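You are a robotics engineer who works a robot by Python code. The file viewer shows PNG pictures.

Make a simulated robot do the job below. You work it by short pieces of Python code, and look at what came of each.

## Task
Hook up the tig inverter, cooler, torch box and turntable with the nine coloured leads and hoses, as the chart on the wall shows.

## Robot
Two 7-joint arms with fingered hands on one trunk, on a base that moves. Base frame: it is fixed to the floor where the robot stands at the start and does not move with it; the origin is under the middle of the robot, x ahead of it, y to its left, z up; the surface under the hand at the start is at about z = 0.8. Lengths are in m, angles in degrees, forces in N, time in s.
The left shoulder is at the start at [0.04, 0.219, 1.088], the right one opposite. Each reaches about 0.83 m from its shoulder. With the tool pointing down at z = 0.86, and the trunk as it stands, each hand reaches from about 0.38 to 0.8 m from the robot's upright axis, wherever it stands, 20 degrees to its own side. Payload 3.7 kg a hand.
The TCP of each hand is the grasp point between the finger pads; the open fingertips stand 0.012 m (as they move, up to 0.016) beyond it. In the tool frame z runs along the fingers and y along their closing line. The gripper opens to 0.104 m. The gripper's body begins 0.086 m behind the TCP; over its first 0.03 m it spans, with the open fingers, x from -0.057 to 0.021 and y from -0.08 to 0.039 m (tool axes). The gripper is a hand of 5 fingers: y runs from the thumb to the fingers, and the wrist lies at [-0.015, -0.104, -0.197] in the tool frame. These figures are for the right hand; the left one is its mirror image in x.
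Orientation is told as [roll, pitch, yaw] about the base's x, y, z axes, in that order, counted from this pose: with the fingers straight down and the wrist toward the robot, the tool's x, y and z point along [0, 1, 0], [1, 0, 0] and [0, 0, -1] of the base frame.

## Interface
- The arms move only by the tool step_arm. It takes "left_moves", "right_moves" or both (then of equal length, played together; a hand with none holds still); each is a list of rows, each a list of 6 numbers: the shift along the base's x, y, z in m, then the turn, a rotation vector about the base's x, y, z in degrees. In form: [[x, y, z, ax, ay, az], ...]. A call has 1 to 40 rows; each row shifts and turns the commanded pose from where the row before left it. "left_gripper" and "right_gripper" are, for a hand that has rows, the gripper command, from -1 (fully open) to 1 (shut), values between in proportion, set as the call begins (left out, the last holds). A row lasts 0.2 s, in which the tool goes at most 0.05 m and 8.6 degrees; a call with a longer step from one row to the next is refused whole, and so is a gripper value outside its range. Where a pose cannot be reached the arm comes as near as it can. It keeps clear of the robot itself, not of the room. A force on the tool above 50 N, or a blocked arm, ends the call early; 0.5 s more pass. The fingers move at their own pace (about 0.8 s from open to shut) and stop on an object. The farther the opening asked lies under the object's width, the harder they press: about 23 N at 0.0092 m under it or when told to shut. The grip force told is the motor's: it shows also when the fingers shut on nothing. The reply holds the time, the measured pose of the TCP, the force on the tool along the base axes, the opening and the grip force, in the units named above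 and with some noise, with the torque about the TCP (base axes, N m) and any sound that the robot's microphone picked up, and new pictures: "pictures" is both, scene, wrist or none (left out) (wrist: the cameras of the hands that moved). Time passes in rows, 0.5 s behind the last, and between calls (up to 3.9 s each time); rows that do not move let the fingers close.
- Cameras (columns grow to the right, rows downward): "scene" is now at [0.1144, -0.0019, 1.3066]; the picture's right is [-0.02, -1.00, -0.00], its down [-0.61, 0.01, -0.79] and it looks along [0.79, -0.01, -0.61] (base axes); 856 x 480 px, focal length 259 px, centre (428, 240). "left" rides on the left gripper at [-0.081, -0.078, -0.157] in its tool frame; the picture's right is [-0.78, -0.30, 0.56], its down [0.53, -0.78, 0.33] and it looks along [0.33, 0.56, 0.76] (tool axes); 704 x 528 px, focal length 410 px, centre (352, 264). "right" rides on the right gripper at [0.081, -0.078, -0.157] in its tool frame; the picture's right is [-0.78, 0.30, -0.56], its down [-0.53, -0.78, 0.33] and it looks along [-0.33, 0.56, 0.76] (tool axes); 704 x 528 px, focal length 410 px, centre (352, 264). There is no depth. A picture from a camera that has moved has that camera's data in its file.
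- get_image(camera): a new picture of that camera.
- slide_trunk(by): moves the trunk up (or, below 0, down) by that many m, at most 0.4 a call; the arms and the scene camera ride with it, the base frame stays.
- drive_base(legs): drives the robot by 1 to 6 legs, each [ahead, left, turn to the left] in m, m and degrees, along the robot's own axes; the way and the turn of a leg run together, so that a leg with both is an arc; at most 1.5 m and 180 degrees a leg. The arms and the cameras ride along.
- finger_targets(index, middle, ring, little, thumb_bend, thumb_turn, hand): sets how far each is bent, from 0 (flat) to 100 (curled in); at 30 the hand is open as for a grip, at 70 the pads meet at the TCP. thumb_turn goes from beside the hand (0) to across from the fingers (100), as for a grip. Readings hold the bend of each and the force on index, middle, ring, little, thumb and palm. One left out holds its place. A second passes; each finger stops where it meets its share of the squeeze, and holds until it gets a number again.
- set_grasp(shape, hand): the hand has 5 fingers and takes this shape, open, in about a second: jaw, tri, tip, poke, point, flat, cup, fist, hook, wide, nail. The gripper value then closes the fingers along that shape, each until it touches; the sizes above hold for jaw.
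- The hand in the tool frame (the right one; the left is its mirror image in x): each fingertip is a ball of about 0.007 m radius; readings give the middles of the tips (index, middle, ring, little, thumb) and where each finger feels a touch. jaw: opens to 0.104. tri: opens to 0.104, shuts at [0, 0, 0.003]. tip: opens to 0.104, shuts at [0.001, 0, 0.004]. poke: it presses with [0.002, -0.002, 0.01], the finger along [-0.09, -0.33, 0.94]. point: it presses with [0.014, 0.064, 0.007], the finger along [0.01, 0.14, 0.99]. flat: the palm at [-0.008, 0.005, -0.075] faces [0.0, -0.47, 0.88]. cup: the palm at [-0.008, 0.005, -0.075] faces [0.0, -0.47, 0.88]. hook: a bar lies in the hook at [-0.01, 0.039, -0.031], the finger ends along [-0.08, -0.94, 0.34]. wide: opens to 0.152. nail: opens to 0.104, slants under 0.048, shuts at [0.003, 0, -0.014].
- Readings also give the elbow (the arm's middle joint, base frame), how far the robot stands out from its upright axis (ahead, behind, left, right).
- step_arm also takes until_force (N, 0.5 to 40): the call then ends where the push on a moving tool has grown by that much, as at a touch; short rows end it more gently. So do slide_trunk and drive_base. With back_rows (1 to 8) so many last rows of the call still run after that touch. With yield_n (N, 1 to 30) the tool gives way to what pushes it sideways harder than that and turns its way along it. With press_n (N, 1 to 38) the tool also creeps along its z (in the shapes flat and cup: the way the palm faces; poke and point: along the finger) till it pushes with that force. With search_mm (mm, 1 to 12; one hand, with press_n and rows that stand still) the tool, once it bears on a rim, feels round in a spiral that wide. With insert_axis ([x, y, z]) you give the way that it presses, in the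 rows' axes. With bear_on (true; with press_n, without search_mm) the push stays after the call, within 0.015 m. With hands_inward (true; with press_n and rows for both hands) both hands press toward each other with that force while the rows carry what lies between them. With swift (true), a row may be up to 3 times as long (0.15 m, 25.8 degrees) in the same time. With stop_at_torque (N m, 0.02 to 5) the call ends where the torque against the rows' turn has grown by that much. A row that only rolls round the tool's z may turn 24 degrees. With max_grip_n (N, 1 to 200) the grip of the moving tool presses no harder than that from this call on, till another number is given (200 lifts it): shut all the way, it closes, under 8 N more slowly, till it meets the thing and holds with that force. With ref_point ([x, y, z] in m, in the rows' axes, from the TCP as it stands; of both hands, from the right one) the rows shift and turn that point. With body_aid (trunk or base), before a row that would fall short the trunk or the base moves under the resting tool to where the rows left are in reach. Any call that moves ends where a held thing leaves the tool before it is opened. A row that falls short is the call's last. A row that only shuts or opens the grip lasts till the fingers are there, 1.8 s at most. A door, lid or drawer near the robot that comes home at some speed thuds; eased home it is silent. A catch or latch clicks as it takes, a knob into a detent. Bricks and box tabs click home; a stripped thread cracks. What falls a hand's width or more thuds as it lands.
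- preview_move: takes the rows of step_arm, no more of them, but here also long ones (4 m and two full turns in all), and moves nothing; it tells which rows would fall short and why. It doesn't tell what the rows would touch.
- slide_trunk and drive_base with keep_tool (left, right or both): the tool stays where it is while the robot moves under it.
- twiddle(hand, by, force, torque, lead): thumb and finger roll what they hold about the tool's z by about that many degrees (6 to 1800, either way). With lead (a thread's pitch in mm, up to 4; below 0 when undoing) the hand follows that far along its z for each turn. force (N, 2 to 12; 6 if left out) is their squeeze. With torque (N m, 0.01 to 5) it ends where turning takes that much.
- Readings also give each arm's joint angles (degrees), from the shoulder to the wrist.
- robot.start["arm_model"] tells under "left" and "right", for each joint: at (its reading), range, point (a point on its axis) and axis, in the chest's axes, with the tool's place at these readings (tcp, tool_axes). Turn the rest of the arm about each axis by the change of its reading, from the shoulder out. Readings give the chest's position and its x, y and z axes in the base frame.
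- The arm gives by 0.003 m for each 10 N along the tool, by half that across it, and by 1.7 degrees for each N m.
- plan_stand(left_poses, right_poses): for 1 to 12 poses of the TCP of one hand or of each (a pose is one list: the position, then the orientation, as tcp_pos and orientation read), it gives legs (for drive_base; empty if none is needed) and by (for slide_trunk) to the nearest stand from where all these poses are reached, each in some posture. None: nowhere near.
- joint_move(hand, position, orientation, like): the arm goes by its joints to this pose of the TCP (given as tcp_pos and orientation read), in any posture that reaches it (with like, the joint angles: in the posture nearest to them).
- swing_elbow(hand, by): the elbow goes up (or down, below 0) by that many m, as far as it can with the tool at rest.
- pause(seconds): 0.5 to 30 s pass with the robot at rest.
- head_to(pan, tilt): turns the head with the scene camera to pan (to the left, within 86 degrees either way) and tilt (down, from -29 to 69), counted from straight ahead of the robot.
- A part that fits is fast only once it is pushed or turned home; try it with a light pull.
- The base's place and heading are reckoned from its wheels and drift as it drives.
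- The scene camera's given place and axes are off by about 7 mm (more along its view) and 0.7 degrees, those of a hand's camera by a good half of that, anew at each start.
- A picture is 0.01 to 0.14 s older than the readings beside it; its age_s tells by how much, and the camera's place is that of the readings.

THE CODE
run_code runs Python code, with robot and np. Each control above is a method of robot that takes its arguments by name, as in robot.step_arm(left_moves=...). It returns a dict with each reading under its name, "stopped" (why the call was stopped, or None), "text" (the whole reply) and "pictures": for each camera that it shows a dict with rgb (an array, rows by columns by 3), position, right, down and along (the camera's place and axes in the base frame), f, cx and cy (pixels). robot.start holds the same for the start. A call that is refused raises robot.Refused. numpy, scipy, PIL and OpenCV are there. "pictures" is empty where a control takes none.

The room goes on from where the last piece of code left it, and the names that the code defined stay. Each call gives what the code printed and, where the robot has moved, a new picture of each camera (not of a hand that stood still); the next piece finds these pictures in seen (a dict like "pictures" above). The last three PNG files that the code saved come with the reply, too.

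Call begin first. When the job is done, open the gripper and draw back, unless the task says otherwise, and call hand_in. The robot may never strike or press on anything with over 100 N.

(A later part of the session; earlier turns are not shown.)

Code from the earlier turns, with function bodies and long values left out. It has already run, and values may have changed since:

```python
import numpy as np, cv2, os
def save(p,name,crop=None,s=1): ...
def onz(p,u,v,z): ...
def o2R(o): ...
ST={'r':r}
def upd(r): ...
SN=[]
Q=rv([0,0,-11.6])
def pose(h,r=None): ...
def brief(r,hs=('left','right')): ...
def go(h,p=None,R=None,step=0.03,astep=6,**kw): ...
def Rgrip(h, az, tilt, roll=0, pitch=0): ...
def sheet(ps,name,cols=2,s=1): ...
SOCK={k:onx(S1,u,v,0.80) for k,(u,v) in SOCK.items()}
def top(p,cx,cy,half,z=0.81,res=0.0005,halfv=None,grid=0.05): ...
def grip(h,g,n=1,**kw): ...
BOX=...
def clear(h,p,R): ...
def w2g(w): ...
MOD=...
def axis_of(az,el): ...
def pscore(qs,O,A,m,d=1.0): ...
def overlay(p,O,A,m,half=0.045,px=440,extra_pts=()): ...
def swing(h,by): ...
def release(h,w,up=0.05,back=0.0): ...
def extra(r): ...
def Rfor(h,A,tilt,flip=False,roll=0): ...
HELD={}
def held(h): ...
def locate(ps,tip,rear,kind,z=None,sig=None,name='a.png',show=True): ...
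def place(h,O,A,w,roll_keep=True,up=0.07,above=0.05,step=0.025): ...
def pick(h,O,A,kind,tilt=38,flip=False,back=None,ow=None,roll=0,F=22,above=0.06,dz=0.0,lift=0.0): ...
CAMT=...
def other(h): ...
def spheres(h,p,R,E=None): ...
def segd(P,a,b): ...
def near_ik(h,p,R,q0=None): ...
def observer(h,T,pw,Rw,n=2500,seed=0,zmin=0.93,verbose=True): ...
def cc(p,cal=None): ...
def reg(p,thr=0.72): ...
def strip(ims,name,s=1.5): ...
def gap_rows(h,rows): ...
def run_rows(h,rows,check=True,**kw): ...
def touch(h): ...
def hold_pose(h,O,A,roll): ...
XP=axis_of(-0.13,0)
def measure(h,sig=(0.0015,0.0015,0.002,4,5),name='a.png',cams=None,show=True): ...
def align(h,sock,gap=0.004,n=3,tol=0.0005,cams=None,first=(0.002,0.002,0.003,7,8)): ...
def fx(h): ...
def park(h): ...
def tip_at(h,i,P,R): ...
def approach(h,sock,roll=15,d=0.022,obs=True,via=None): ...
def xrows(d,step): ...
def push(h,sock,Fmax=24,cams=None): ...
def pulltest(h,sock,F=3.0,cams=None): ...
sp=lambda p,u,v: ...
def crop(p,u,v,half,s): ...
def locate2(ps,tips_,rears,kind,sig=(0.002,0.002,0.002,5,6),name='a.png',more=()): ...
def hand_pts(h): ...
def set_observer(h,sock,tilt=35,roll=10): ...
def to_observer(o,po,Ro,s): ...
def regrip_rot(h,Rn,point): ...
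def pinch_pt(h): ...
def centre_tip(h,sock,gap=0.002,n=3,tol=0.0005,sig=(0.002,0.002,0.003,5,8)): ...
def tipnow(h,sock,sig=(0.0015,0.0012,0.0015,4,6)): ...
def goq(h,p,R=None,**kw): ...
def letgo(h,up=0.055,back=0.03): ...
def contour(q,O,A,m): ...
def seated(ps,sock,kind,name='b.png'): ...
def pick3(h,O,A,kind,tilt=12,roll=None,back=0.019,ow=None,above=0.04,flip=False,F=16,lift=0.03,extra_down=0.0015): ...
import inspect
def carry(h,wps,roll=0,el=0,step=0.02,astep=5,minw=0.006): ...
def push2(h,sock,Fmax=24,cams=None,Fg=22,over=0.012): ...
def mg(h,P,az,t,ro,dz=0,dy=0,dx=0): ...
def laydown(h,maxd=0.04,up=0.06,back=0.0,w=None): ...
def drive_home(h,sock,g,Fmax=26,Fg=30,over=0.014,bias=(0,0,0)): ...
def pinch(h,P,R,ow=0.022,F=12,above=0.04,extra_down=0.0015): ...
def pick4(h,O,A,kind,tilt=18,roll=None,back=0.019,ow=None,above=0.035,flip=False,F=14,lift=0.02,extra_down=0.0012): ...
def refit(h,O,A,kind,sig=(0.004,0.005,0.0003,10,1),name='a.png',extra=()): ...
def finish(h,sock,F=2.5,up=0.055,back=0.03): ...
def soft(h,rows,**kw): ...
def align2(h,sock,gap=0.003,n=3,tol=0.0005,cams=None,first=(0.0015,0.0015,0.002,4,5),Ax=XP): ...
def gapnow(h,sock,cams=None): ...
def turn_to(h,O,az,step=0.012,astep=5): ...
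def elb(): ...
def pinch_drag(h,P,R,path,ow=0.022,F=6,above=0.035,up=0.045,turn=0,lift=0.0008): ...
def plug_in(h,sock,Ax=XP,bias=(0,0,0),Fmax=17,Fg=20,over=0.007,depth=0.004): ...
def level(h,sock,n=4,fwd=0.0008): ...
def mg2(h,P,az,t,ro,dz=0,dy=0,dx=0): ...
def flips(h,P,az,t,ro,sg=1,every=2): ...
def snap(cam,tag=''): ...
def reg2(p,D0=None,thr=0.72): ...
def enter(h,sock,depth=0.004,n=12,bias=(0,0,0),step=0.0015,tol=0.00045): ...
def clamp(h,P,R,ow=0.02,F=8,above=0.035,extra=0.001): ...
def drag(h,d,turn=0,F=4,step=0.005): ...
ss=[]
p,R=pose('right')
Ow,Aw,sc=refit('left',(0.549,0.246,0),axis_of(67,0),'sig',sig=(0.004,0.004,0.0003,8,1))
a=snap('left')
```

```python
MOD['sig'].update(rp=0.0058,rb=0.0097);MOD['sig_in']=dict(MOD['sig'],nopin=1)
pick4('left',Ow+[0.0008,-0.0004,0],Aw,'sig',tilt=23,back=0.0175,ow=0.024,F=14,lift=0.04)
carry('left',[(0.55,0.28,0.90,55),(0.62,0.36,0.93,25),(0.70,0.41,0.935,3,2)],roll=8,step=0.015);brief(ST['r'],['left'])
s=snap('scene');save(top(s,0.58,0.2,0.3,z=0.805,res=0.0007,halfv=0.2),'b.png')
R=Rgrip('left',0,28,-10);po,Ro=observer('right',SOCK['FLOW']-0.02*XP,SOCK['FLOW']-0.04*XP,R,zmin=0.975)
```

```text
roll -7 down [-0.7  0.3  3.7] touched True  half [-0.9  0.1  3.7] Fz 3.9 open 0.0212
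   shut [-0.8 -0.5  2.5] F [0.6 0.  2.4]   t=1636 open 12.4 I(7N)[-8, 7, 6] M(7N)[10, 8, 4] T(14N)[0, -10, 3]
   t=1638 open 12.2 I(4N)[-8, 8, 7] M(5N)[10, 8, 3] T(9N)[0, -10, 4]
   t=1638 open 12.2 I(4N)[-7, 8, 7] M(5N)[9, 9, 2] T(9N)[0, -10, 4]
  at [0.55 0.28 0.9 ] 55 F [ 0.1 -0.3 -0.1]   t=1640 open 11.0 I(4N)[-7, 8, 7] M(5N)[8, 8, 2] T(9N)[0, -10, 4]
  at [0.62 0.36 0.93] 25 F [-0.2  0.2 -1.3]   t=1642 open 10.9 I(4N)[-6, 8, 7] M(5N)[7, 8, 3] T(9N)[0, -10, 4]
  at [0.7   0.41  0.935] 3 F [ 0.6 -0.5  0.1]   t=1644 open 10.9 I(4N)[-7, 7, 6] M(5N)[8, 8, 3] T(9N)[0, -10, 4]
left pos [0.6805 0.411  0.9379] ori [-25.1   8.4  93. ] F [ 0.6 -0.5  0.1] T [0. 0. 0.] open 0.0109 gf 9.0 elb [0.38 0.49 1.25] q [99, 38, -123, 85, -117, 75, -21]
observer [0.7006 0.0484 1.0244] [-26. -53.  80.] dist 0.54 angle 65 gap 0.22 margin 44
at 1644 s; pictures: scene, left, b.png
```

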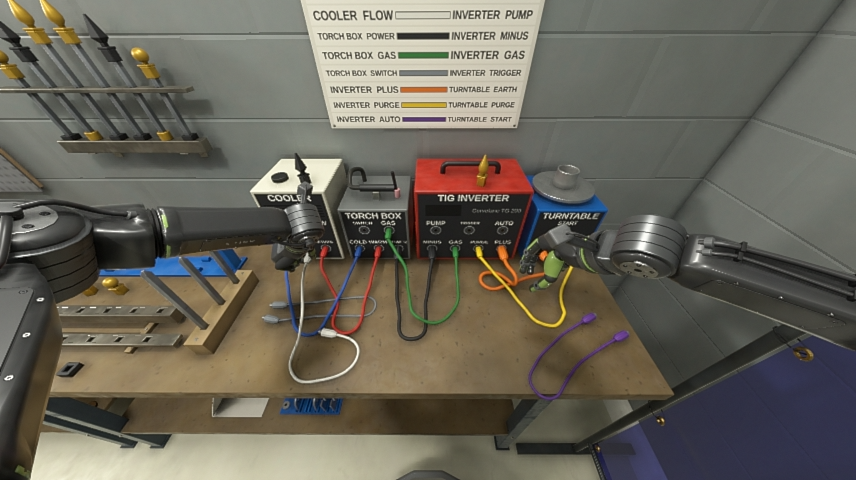

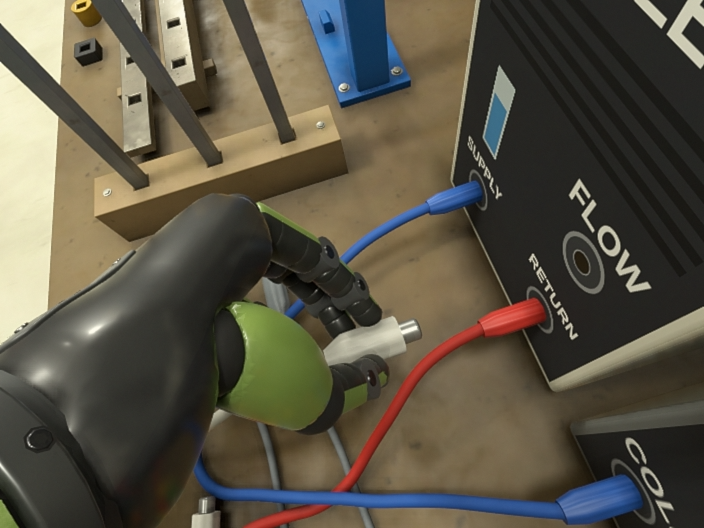

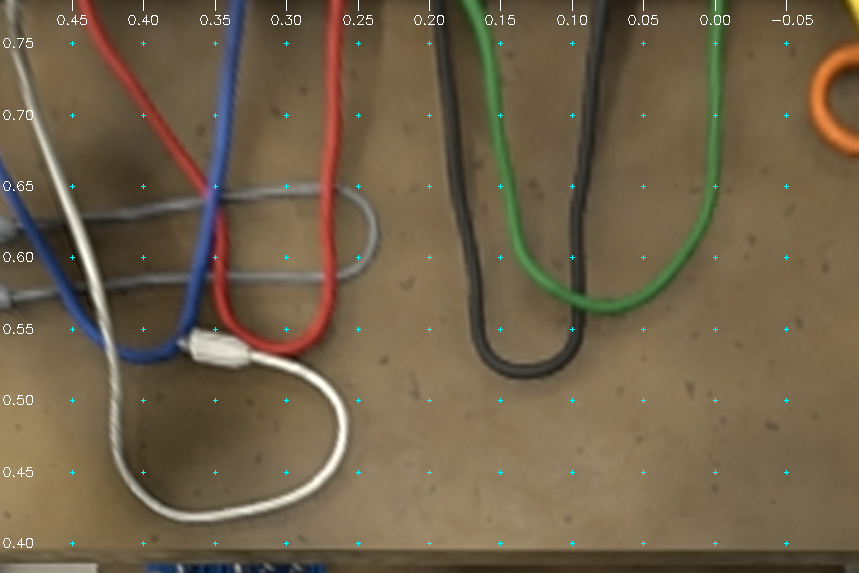

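```python
def view_px(h,p,R,X):
    c=p+R@CAMT[h][0];M=R@CAMT[h][1];d=M.T@(np.asarray(X)-c);return (352+409.6*d[0]/d[2],264+409.6*d[1]/d[2]),np.linalg.norm(d)
po=np.array([0.70,0.15,1.005]);Ro=o2R([-26,-53,80]);print(view_px('right',po,Ro,SOCK['FLOW']))
go('right',(0.63,0.02,1.06),Ro,quiet=True);go('right',po,Ro)
def stage(h,sock,roll,ds=(0.06,0.032),el=1.5):
    for d in ds:
        go(h,*hold_pose(h,SOCK[sock]-d*XP,axis_of(0,el),roll),step=0.012,quiet=True)
        O,A=tipnow(h,sock,sig=(0.002,0.002,0.003,6,8));print('   ',[(p['rings'],(SN[p['id']]['D']*1000).round(1)) for p in HELD[h]['ps']])
    touch(h);print('   in hand',HELD[h]['O'],HELD[h]['A']);c=clear(h,*hold_pose(h,SOCK[sock]+0.003*XP,XP,roll))[:3];print('   ',c);return c[0][0]
c=stage('left','FLOW',10)
```

```text
((np.float64(188.73461446692176), np.float64(258.8186141402828)), np.float64(0.4591294403286464))
right pos [0.7002 0.1497 1.0051] ori [-26.4 -52.7  80.4] F [ 0.2 -0.5 -0.4] T [ 0.    0.03 -0.02] open 0.0302 gf 0.1 elb [ 0.37 -0.24  1.07] q [59, 24, -73, 73, 3, 16, 43]
   sock-tip mm [51.5  3.8  4. ] [-3.6 -3.3] 0.497
    [(['FLOW'], array([-0.2,  0.1,  0.1, -0. , -0.1,  0. ])), (['FLOW', 'SWITCH'], array([-0.6, -0.2, -0.4,  0.4, -0.4,  0.5]))]
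   sock-tip mm [22.4 -0.7 -1.1] [-0.3  1.9] 0.495
    [(['FLOW'], array([-0.3, -2.3,  0.2,  0.5, -0.1, -0.1])), (['FLOW', 'SWITCH'], array([-0.6, -0.2, -0.5,  0.5, -0.3,  0.7]))]
   t=1652 open 10.7 I(4N)[-8, 6, 7] M(5N)[8, 8, 4] T(9N)[0, -10, 5]
   in hand [-0.0153 -0.0009  0.0155] [-0.8789 -0.0538  0.474 ]
    [(np.float64(0.0186), 'thenar', 'cooler'), (np.float64(0.0201), 'index', 'cooler'), (np.float64(0.0264), 'thenar', 'cooler')]
at 1652 s; pictures: scene, right, left, a.png
```

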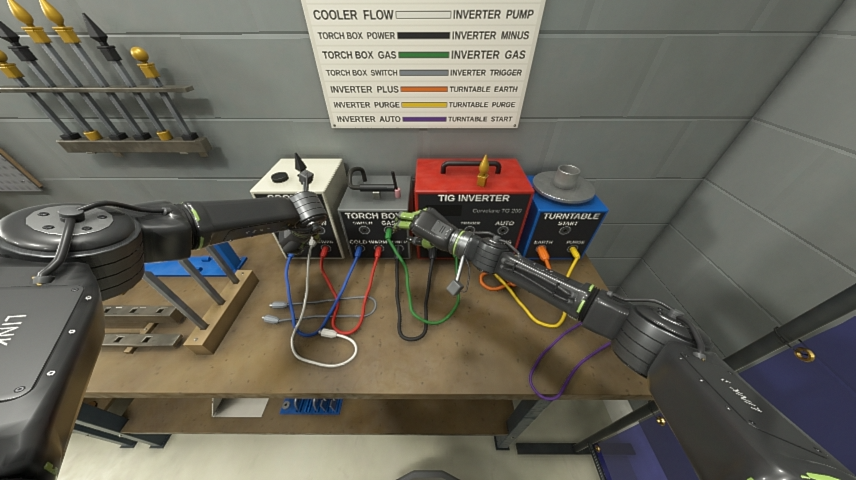

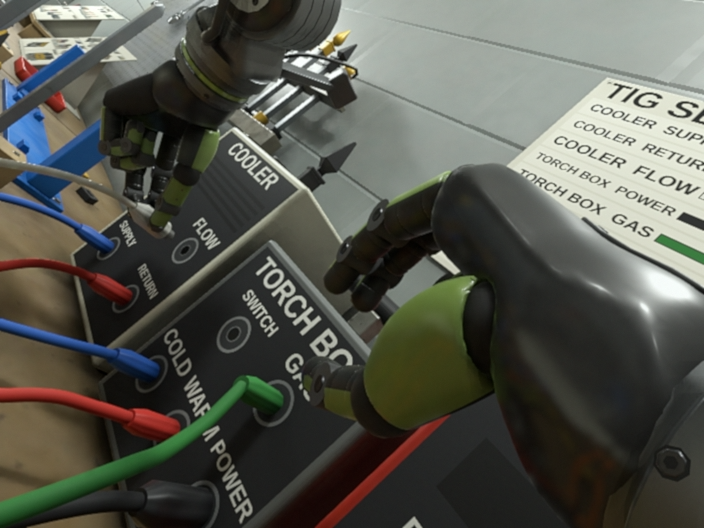

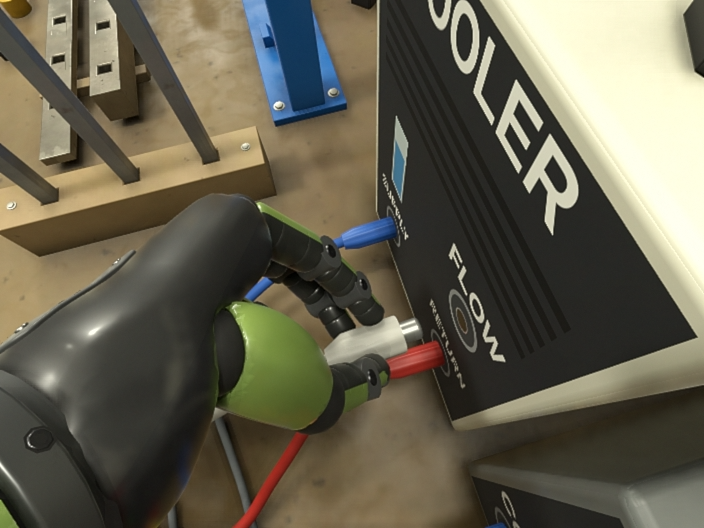

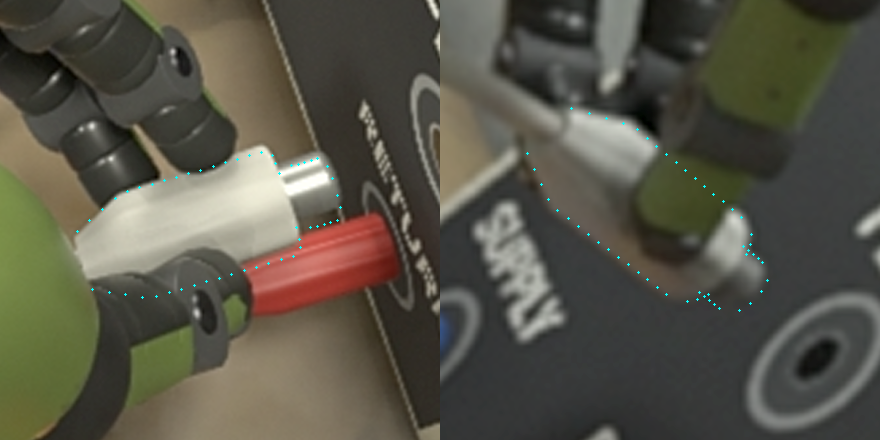

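```python
exec(inspect.getsource(snap).replace("len(p['rings'])>=2","len(p['rings'])>=1"))
ok=plug_in('left','FLOW',Ax=axis_of(0,0.5),bias=(0,0,0),depth=0.003,Fmax=16,over=0.007)
```

```text
tip err mm [18.4 -0.7 -1.1] az,el [-0.3  1.9] score 0.495
   tip err mm [-1.1 -0.2  1.7] az,el [ 1.8 -1. ] score 0.483
   tip err mm [-0.3 -1.  -0.4] az,el [0.2 0.2] score 0.465
   tip [ 3.7 -1.  -0.4] [0.3 0.2] F [ 0.7  0.2 -1. ] 0.469 [0, 1]
   tip [ 2.  -0.6 -0. ] [1.  1.6] F [-0.1  0.3 -0.8] 0.477 [0, 1]
   tip [-0.2 -0.5 -0. ] [1.7 0.8] F [-0.3  0.3 -0.5] 0.436 [0, 1]
   tip [-0.8 -0.4 -0.2] [1.5 0.6] F [-0.4  0.   0.6] 0.45 [0, 1]
   tip [-0.5  0.3 -0.5] [1.  1.7] F [-1.2 -0.1 -0.4] 0.44 [0, 1]
   tip [-0.5  0.5 -0.8] [1.1 2. ] F [-1.   0.7 -0.5] 0.464 [0, 2]
   tip [-0.2 -0.3 -0.4] [0.8 2.7] F [0.  0.9 0.3] 0.457 [0, 1]
   tip [-0.1  0.1 -0.4] [1.4 3.7] F [0.4 0.6 0.2] 0.464 [0, 1]
   tip [-0.6  1.  -0.2] [1.3 3.6] F [-1.2  0.3  1.1] 0.459 [0, 1]
   tip [ 0.6 -0.1 -0.6] [2.  3.6] F [ 0.6 -0.3  0.5] 0.465 [0, 1]
   tip [ 0.5  0.3 -0.4] [0.4 3.7] F [-1.1 -0.5  1.5] 0.475 [0, 1]
   tip [ 0.5  0.3 -0.2] [0.  3.7] F [-0.3 -1.   0.9] 0.456 [0, 1]
NOT ENTERED
at 1661 s; pictures: scene, left, b.png, a.png
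```

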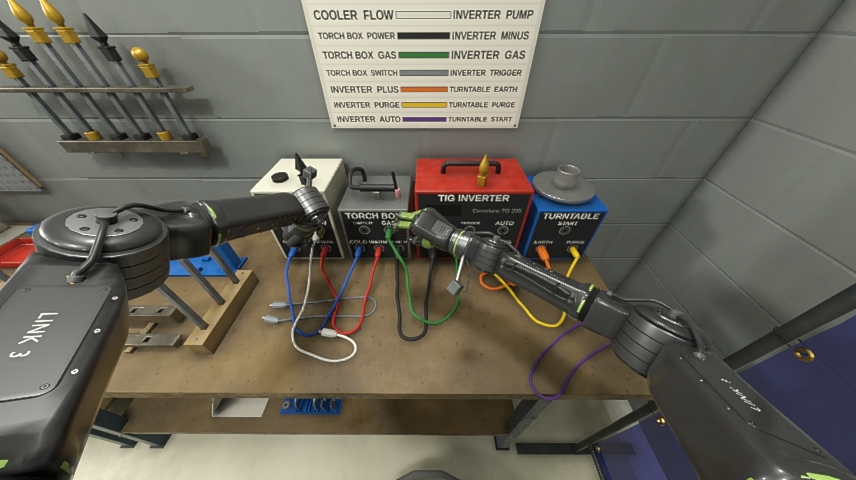

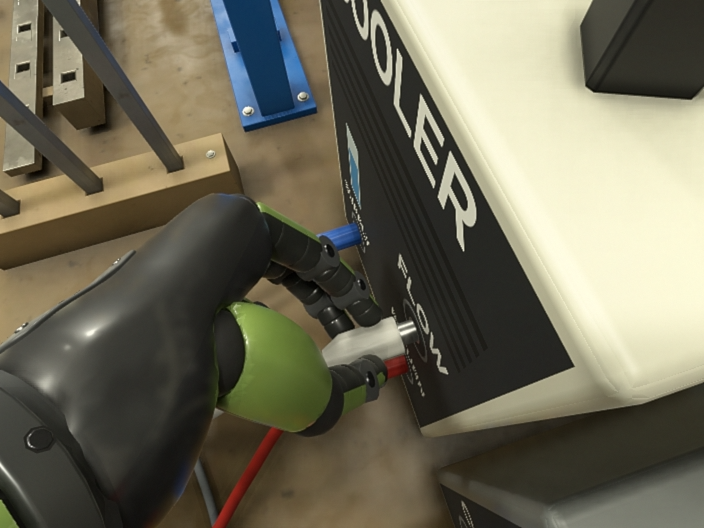

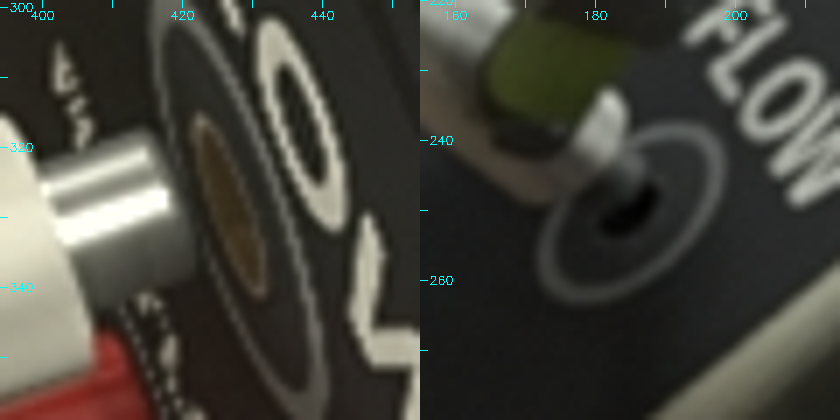

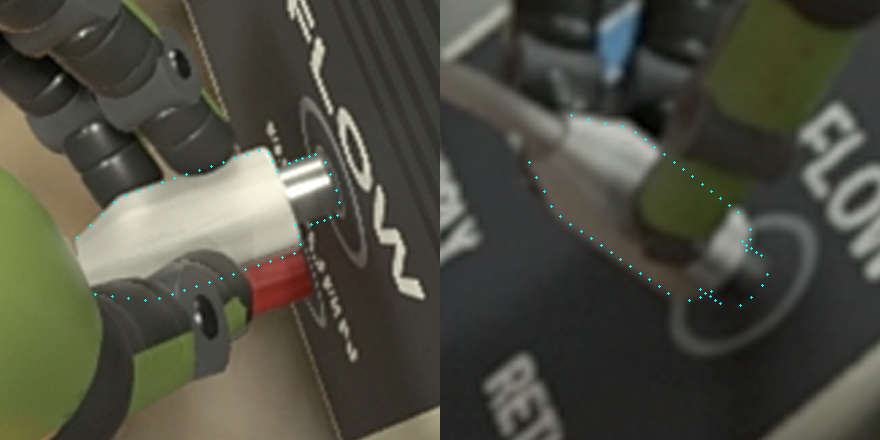

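```python
def creep(h,sock,depth=0.0035,n=5,fwd=0.0013):
    Lp=MOD[HELD[h]['kind']]['Lp']
    for j in range(n):
        g=level(h,sock,n=0)
        if g<Lp-depth:return g
        O,A=held(h);d=SOCK[sock]-(O-0.018*A);d[0]=0;d=d*0.6+fwd*XP
        r=run_rows(h,[list(d)+[0,0,0],[0]*6],check=False,quiet=True)
        if (Q.T@r[h+'_ft_force'])[0]<-4.5:break
    return level(h,sock,n=0)
g=creep('left','FLOW');touch('left')
```

```text
gap [7.8 0.3 0.7] [-0.2  3.6] grip off [0.  0.3 1.8] F [-2.8 -0.9  0.5] 0.528
   gap [ 7.  -0.6  0.6] [-1.7  3.1] grip off [ 0.  -1.1  1.6] F [-2.3 -0.1  0.8] 0.525
   gap [5.6 0.3 0.2] [-0.1  1.8] grip off [0.  0.2 0.7] F [-4.1 -0.3  0.1] 0.5
   gap [ 5.5 -0.5  0.2] [-1.7  1.3] grip off [ 0.  -1.   0.6] F [-4.   0.7  0.3] 0.513
   gap [ 4.3 -1.7  0.3] [-0.4  1.4] grip off [ 0.  -1.8  0.8] F [-6.  -0.2  0.4] 0.506
   t=1664 open 13.4 I(5N)[-6, 7, 7] M(8N)[9, 9, 4] T(13N)[1, -8, 3]
at 1664 s; pictures: scene, left, a.png
```

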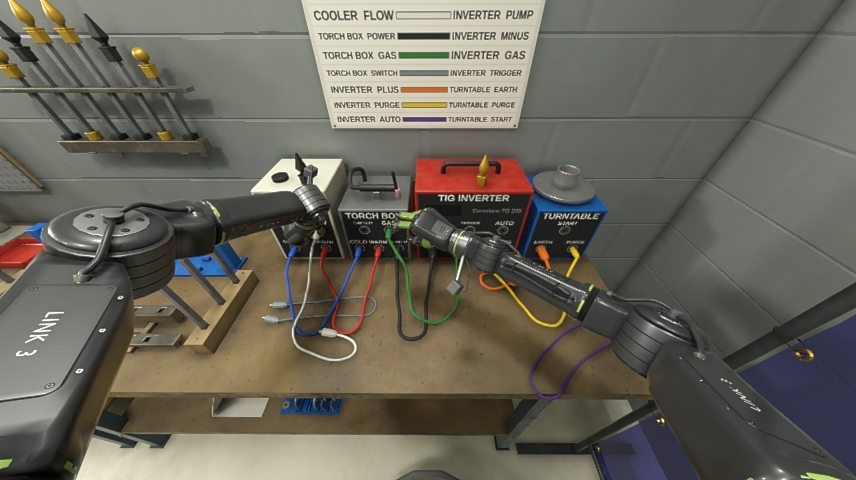

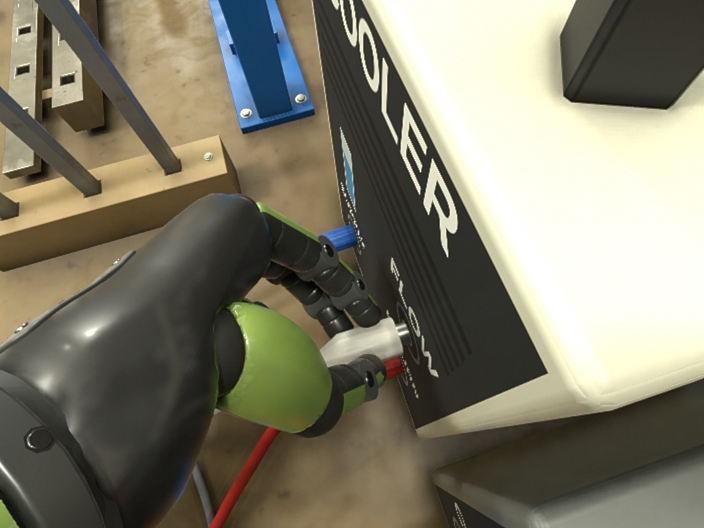

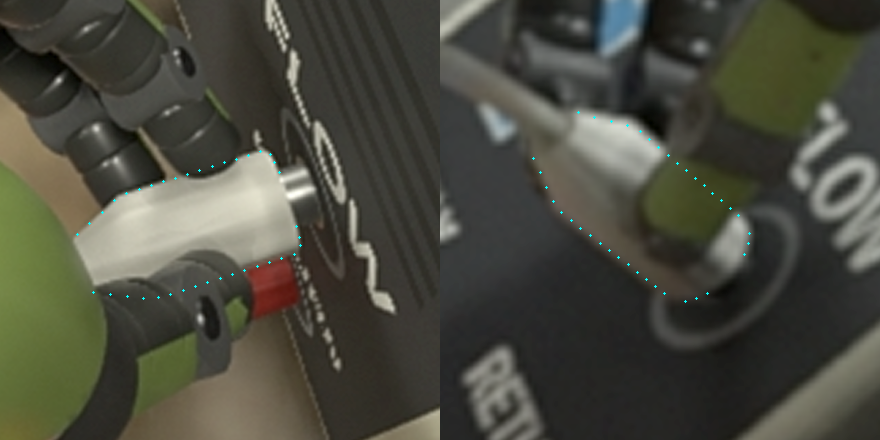

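```python
ok=drive_home('left','FLOW',0.0045,Fmax=18,Fg=22,over=0.008)
if ok:
    finish('left','FLOW')
    go('right',(0.62,0.0,1.07),quiet=True)
    go('left',(0.62,0.44,1.03),Rgrip('left',25,22,-8),quiet=True);go('left',(0.50,0.46,1.08),Rgrip('left',85,12),quiet=True)
    s=snap('scene');save(top(s,0.58,0.25,0.33,z=0.805,res=0.0007,halfv=0.2),'a.png')
```

```text
+3.0 F [-10.9   1.7   0. ]   t=1664 open 12.5 I(7N)[-5, 7, 6] M(10N)[8, 9, 3] T(17N)[2, -9, 3]
  >> heard: snap
   +6.0 F [-8.5  0.3  1.4]   t=1665 open 11.8 I(9N)[-7, 7, 6] M(12N)[9, 9, 3] T(22N)[2, -9, 3]
   face gap mm [-0.3 -0.7  0.3] [-0.4 -0.1] score 0.475
   snap True
   pull [3.6 0.3 1. ]
   FLOW seated: gap mm [-0.4 -0.4  0.1] [2.7 0.1] 0.668
at 1678 s; pictures: scene, right, left, b.png, a.png
```

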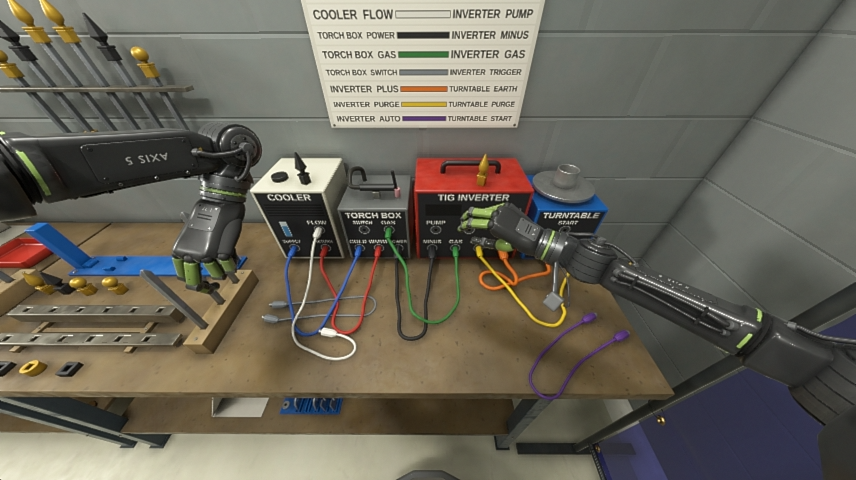

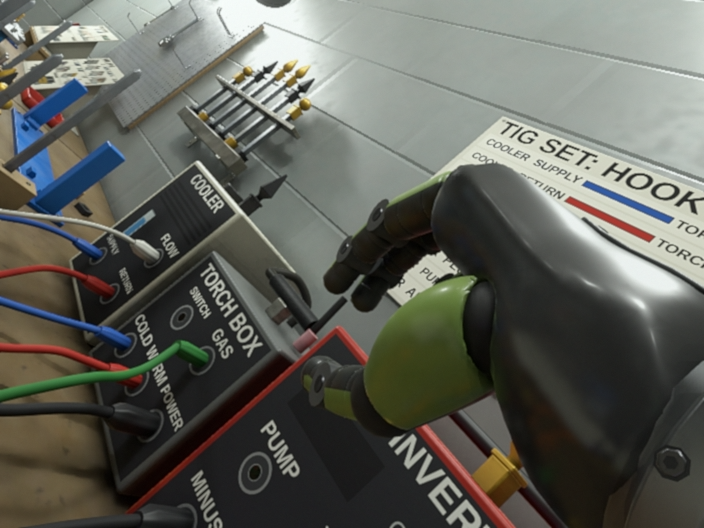

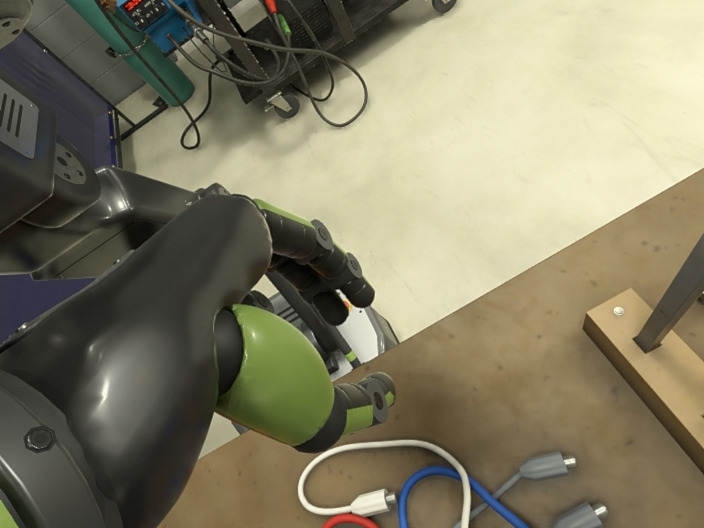

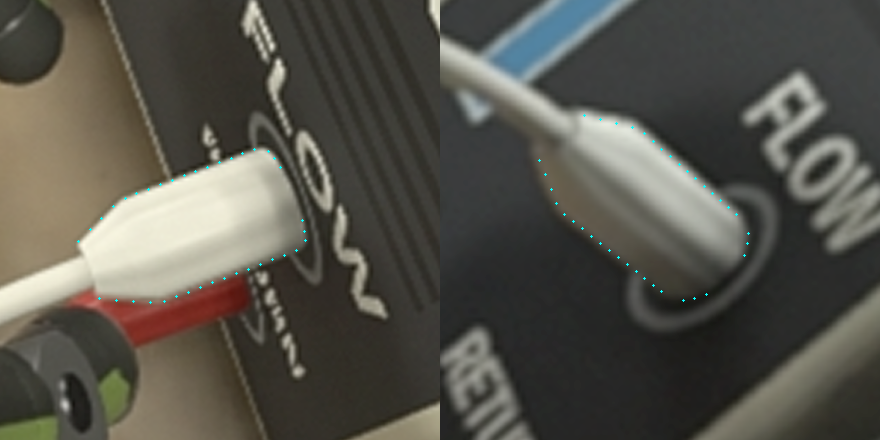

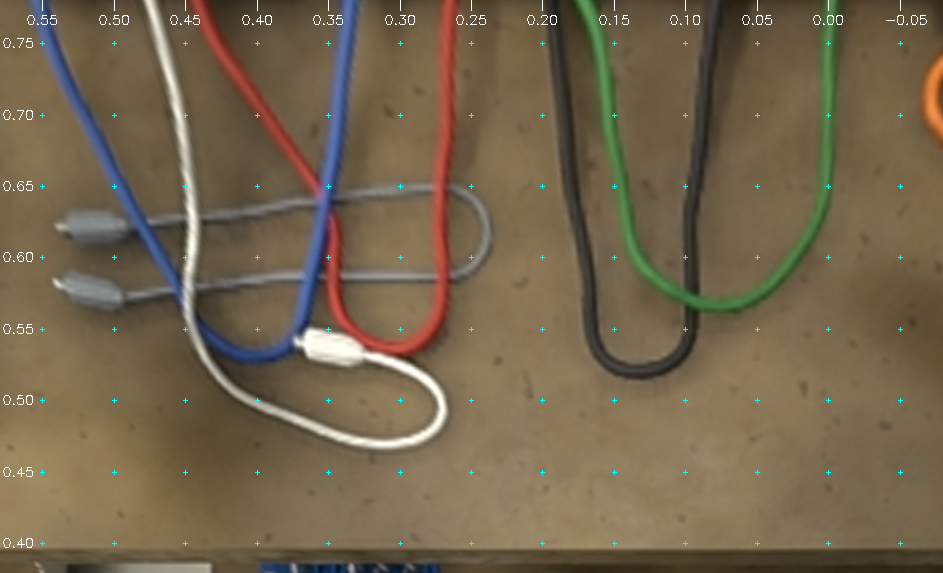

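```python
go('left',(0.44,0.52,1.12),Rgrip('left',125,12),quiet=True)
upd(robot.set_grasp(shape='tip',hand='right'))
go('right',(0.52,0.10,1.02),Rgrip('right',130,0),g=w2g(0.02),quiet=True)
go('right',(0.505,0.255,0.885),Rgrip('right',178,0),quiet=True)
b=snap('right');save(top(b,0.51,0.31,0.1,z=0.803,res=0.0003,halfv=0.06),'a.png')
```

```text
at 1686 s; pictures: scene, right, left, a.png
```

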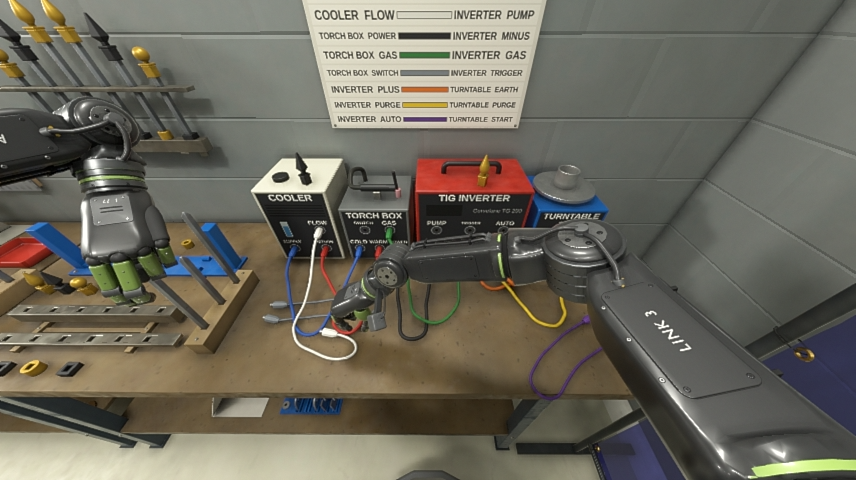

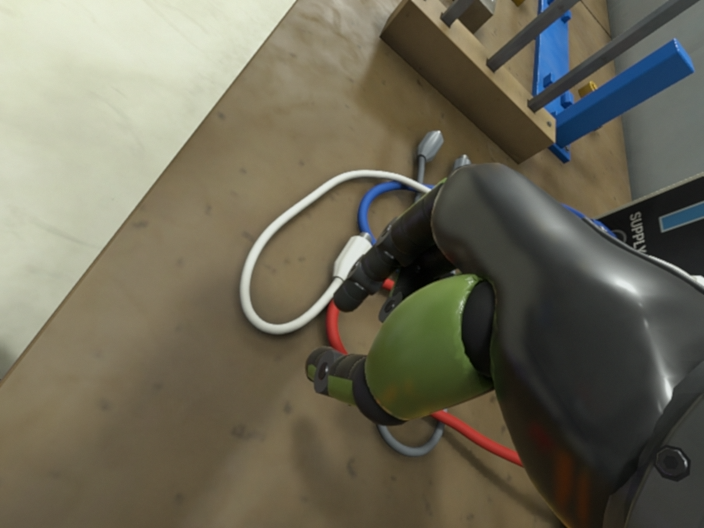

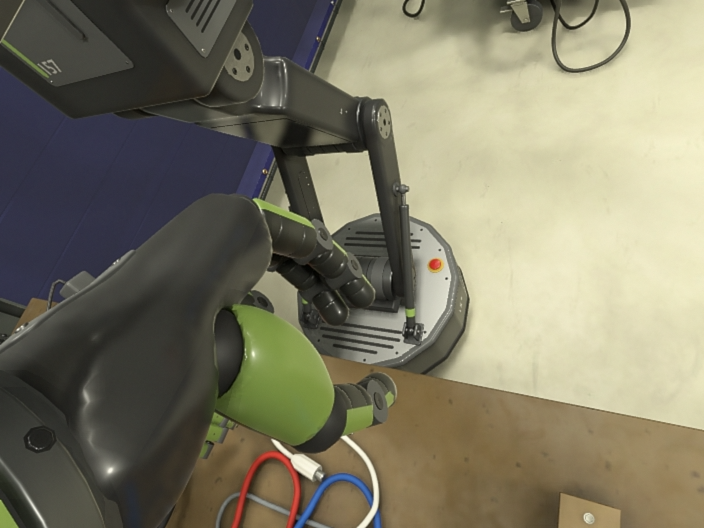

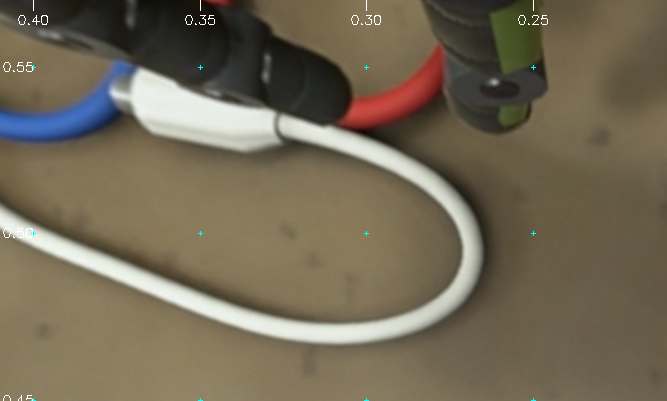

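```python
import inspect
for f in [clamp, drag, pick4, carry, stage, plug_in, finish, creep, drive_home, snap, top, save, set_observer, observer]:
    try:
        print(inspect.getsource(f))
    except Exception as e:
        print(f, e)
brief(ST['r'])
```

```text
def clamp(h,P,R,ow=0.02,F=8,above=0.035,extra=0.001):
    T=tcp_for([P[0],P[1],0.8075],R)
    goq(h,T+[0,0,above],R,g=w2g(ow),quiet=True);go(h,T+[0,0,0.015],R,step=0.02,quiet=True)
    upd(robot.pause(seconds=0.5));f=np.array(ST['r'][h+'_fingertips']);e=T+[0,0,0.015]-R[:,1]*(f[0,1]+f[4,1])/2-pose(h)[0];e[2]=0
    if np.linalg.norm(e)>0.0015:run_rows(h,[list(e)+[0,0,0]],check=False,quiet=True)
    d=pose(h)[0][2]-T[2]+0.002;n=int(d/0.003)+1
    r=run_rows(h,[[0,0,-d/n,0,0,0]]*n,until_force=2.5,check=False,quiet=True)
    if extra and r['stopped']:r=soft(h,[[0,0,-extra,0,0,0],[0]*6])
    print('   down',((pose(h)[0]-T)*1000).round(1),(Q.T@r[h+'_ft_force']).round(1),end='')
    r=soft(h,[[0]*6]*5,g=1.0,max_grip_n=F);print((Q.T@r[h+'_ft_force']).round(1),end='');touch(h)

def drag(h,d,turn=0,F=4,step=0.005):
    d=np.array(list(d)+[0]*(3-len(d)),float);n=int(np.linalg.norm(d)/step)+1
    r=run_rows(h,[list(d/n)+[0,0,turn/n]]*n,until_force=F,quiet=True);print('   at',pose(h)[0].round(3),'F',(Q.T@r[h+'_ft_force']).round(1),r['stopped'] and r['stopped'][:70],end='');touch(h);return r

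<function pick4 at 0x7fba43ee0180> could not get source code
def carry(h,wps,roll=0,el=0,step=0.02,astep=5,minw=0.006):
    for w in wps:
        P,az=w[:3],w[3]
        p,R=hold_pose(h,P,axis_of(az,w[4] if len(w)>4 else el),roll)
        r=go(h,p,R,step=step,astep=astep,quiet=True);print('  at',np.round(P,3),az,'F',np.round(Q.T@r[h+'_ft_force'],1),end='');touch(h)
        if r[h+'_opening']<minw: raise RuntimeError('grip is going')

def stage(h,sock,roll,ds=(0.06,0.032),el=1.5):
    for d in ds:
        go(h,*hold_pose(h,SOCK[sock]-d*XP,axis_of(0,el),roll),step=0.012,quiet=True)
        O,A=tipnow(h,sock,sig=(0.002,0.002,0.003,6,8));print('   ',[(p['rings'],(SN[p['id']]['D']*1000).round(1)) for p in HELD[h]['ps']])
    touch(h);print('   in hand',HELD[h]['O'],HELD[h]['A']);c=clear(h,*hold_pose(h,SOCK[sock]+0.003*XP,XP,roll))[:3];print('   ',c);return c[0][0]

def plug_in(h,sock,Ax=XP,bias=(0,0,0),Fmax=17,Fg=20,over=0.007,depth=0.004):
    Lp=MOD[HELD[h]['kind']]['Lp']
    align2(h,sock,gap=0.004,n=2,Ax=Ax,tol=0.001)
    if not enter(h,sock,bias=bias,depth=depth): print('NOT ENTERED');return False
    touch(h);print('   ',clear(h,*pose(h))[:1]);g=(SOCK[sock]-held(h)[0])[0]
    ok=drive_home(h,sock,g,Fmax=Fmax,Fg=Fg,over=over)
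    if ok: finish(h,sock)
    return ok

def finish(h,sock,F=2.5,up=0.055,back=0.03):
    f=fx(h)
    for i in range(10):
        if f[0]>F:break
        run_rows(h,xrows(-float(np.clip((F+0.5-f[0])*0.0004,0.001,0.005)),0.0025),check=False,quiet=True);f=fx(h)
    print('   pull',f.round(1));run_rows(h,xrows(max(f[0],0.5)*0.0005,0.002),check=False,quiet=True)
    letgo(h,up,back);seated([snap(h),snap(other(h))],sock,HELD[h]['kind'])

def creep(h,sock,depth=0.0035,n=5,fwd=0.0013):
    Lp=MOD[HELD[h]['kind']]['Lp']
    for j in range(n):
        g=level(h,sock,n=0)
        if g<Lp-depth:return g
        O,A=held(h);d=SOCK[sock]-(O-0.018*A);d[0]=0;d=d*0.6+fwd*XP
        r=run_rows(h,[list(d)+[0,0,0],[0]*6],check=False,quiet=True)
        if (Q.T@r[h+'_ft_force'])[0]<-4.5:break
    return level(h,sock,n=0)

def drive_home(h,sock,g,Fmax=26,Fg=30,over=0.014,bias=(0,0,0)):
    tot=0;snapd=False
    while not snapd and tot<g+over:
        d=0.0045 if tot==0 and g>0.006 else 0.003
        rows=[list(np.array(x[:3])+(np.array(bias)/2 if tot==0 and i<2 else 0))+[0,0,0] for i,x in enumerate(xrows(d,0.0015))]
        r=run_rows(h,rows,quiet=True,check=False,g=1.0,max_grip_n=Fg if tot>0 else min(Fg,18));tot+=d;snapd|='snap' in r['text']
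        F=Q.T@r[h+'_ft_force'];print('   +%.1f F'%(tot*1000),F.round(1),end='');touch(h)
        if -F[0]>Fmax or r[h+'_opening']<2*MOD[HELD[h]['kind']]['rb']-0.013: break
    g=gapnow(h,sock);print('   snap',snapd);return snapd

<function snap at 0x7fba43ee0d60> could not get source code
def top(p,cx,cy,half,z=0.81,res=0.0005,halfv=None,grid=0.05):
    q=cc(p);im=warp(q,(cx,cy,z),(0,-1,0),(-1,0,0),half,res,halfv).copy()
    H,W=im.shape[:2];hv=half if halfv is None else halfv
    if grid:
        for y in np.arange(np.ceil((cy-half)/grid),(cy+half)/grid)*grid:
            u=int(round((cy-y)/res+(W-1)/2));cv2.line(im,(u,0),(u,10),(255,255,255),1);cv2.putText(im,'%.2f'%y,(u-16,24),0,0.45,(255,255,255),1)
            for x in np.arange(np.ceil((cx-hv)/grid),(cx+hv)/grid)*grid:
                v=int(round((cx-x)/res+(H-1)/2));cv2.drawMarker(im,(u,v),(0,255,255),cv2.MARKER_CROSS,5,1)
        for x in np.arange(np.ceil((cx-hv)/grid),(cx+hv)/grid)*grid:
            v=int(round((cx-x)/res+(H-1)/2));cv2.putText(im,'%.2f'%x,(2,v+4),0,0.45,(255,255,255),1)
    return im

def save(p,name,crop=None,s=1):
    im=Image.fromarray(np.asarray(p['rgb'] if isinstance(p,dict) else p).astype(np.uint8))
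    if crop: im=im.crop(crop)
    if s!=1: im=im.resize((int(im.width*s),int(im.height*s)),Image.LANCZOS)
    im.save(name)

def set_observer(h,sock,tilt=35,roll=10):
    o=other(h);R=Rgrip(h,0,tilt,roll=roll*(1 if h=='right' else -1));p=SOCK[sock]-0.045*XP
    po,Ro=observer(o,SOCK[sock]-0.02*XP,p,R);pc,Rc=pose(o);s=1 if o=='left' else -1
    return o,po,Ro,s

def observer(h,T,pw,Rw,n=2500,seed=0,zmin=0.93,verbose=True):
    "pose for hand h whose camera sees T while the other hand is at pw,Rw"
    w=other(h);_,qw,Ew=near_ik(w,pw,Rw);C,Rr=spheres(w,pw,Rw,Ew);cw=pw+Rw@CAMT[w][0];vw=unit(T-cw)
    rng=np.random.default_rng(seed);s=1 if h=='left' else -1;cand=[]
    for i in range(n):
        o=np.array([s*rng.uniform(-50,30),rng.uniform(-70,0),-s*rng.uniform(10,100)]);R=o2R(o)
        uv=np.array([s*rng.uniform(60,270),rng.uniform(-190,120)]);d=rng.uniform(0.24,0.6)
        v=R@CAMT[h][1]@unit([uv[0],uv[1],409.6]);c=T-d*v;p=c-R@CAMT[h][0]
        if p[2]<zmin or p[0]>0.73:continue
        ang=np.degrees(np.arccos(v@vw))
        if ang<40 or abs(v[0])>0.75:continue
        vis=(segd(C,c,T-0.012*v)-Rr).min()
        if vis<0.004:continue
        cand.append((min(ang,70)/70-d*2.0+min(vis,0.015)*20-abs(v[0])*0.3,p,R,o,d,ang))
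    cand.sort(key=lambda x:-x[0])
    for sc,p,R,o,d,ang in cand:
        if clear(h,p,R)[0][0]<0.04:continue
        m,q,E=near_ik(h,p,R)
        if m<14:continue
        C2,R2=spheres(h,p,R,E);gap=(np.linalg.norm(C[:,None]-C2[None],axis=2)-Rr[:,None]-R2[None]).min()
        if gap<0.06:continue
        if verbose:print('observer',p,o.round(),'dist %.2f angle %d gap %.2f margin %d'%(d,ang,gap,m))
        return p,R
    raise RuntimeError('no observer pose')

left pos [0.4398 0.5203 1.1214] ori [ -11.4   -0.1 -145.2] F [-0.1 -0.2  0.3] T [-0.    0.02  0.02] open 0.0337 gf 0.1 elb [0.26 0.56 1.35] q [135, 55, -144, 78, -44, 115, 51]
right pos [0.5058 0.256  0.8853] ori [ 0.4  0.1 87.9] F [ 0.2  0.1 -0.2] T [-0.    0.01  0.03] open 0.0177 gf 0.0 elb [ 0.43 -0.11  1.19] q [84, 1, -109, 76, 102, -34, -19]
at 1686 s; pictures: none, as the robot has not moved
```

```python
ps=snap('scene');pr=snap('right');pl=snap('left')
save(ps,'a.png',s=1.5)
save(top(ps,0.56,0.15,0.45,res=0.0008,halfv=0.22),'b.png')
save(pr,'c.png')
print(BOX)
print(SOCK)
```

```text
{'table': ((0.39, -0.45, 0), (1.2, 2, 0.8)), 'cooler': ((0.796, 0.365, 0.8), (1.1, 0.57, 1.07)), 'torchbox': ((0.795, 0.145, 0.8), (1.1, 0.35, 1.003)), 'torch': ((0.83, 0.15, 1.0), (0.95, 0.36, 1.11)), 'inverter': ((0.795, -0.195, 0.8), (1.1, 0.128, 1.07)), 'handle': ((0.885, -0.13, 1.07), (0.92, 0.06, 1.125)), 'turntable': ((0.794, -0.42, 0.8), (1.1, -0.215, 1.003)), 'disc': ((0.8, -0.41, 1.0), (1.0, -0.22, 1.035)), 'fixture': ((0.47, 0.608, 0.8), (0.715, 0.68, 0.857)), 'rods': ((0.52, 0.63, 0.8), (0.685, 0.65, 1.09)), 'screen': ((-1, -0.7, 0), (0.45, -0.56, 2)), 'fin2': ((0.82, 0.41, 1.07), (0.855, 0.44, 1.16)), 'fin1': ((0.815, -0.08, 1.07), (0.85, -0.045, 1.16))}
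{'SUPPLY': array([0.7976, 0.5169, 0.8591]), 'RETURN': array([0.7975, 0.4167, 0.859 ]), 'FLOW': array([0.7972, 0.4166, 0.9342]), 'COLD': array([0.7973, 0.3087, 0.8591]), 'WARM': array([0.7971, 0.2468, 0.8592]), 'POWER': array([0.797 , 0.1848, 0.8592]), 'SWITCH': array([0.7971, 0.2818, 0.9342]), 'TGAS': array([0.797 , 0.2068, 0.9343]), 'PUMP': array([0.7967, 0.067 , 0.9343]), 'TRIG': array([ 0.7965, -0.0331,  0.9343]), 'AUTO': array([ 0.7962, -0.133 ,  0.9345]), 'MINUS': array([0.7967, 0.0769, 0.8593]), 'IGAS': array([0.7965, 0.0038, 0.8594]), 'IPURGE': array([ 0.7963, -0.0701,  0.8595]), 'PLUS': array([ 0.7961, -0.1431,  0.8595]), 'EARTH': array([ 0.7956, -0.2676,  0.8598]), 'START': array([ 0.7957, -0.3177,  0.9347]), 'TPURGE': array([ 0.7956, -0.3678,  0.8596])}
at 1686 s; pictures: a.png, b.png, c.png
```

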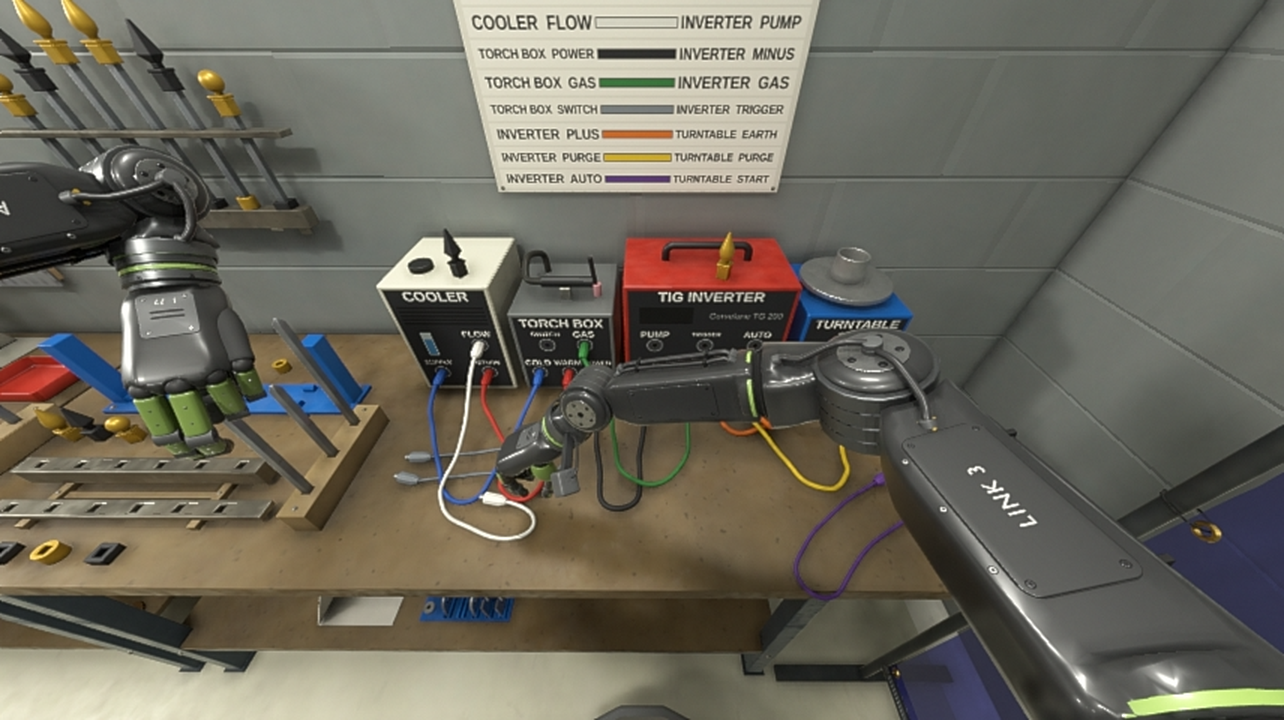

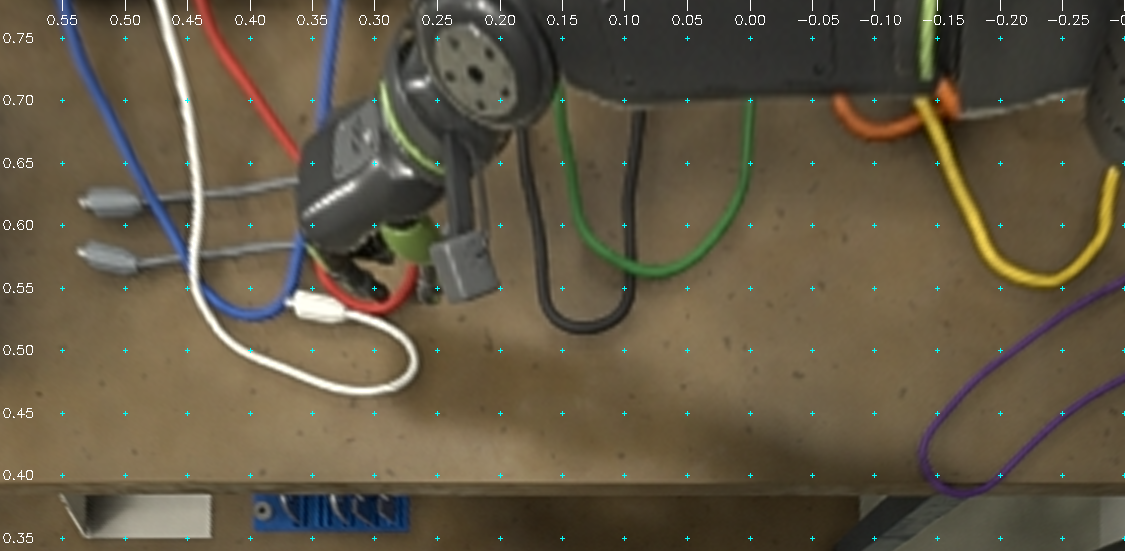

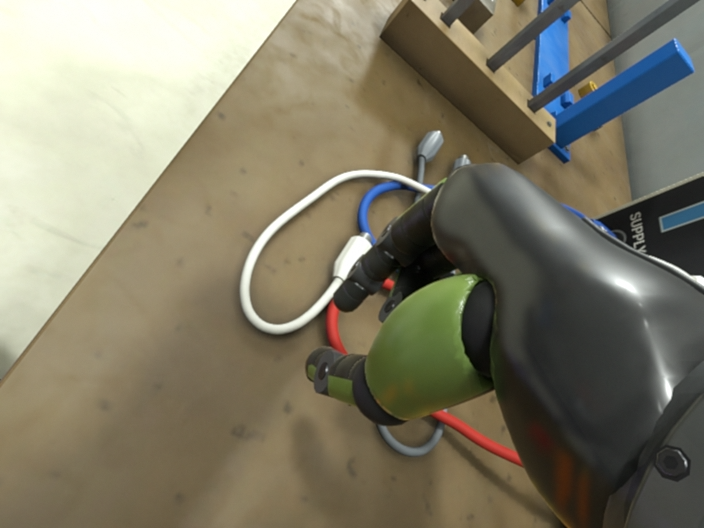

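```python
R=Rgrip('right',178,0)
print(onz(pr,(412,453),0.803))
print(clear('right',np.array([0.615,0.238,0.81]),R)[:3], near_ik('right',np.array([0.615,0.238,0.81]),R))
go('right',np.array([0.56,0.225,0.90]),R,quiet=True)
pr2=snap('right');save(pr2,'a.png',s=1.5)
save(top(pr2,0.58,0.27,0.14,z=0.803,res=0.0003),'b.png')
save(top(pr,0.58,0.27,0.14,z=0.803,res=0.0003),'c.png')
```

```text
Traceback (most recent call last):
  File "code198", line 2, in <module>
    print(onz(pr,(412,453),0.803))
          ~~~^^^^^^^^^^^^^^^^^^^^
TypeError: onz() missing 1 required positional argument: 'z'
at 1686 s; pictures: none, as the robot has not moved
```

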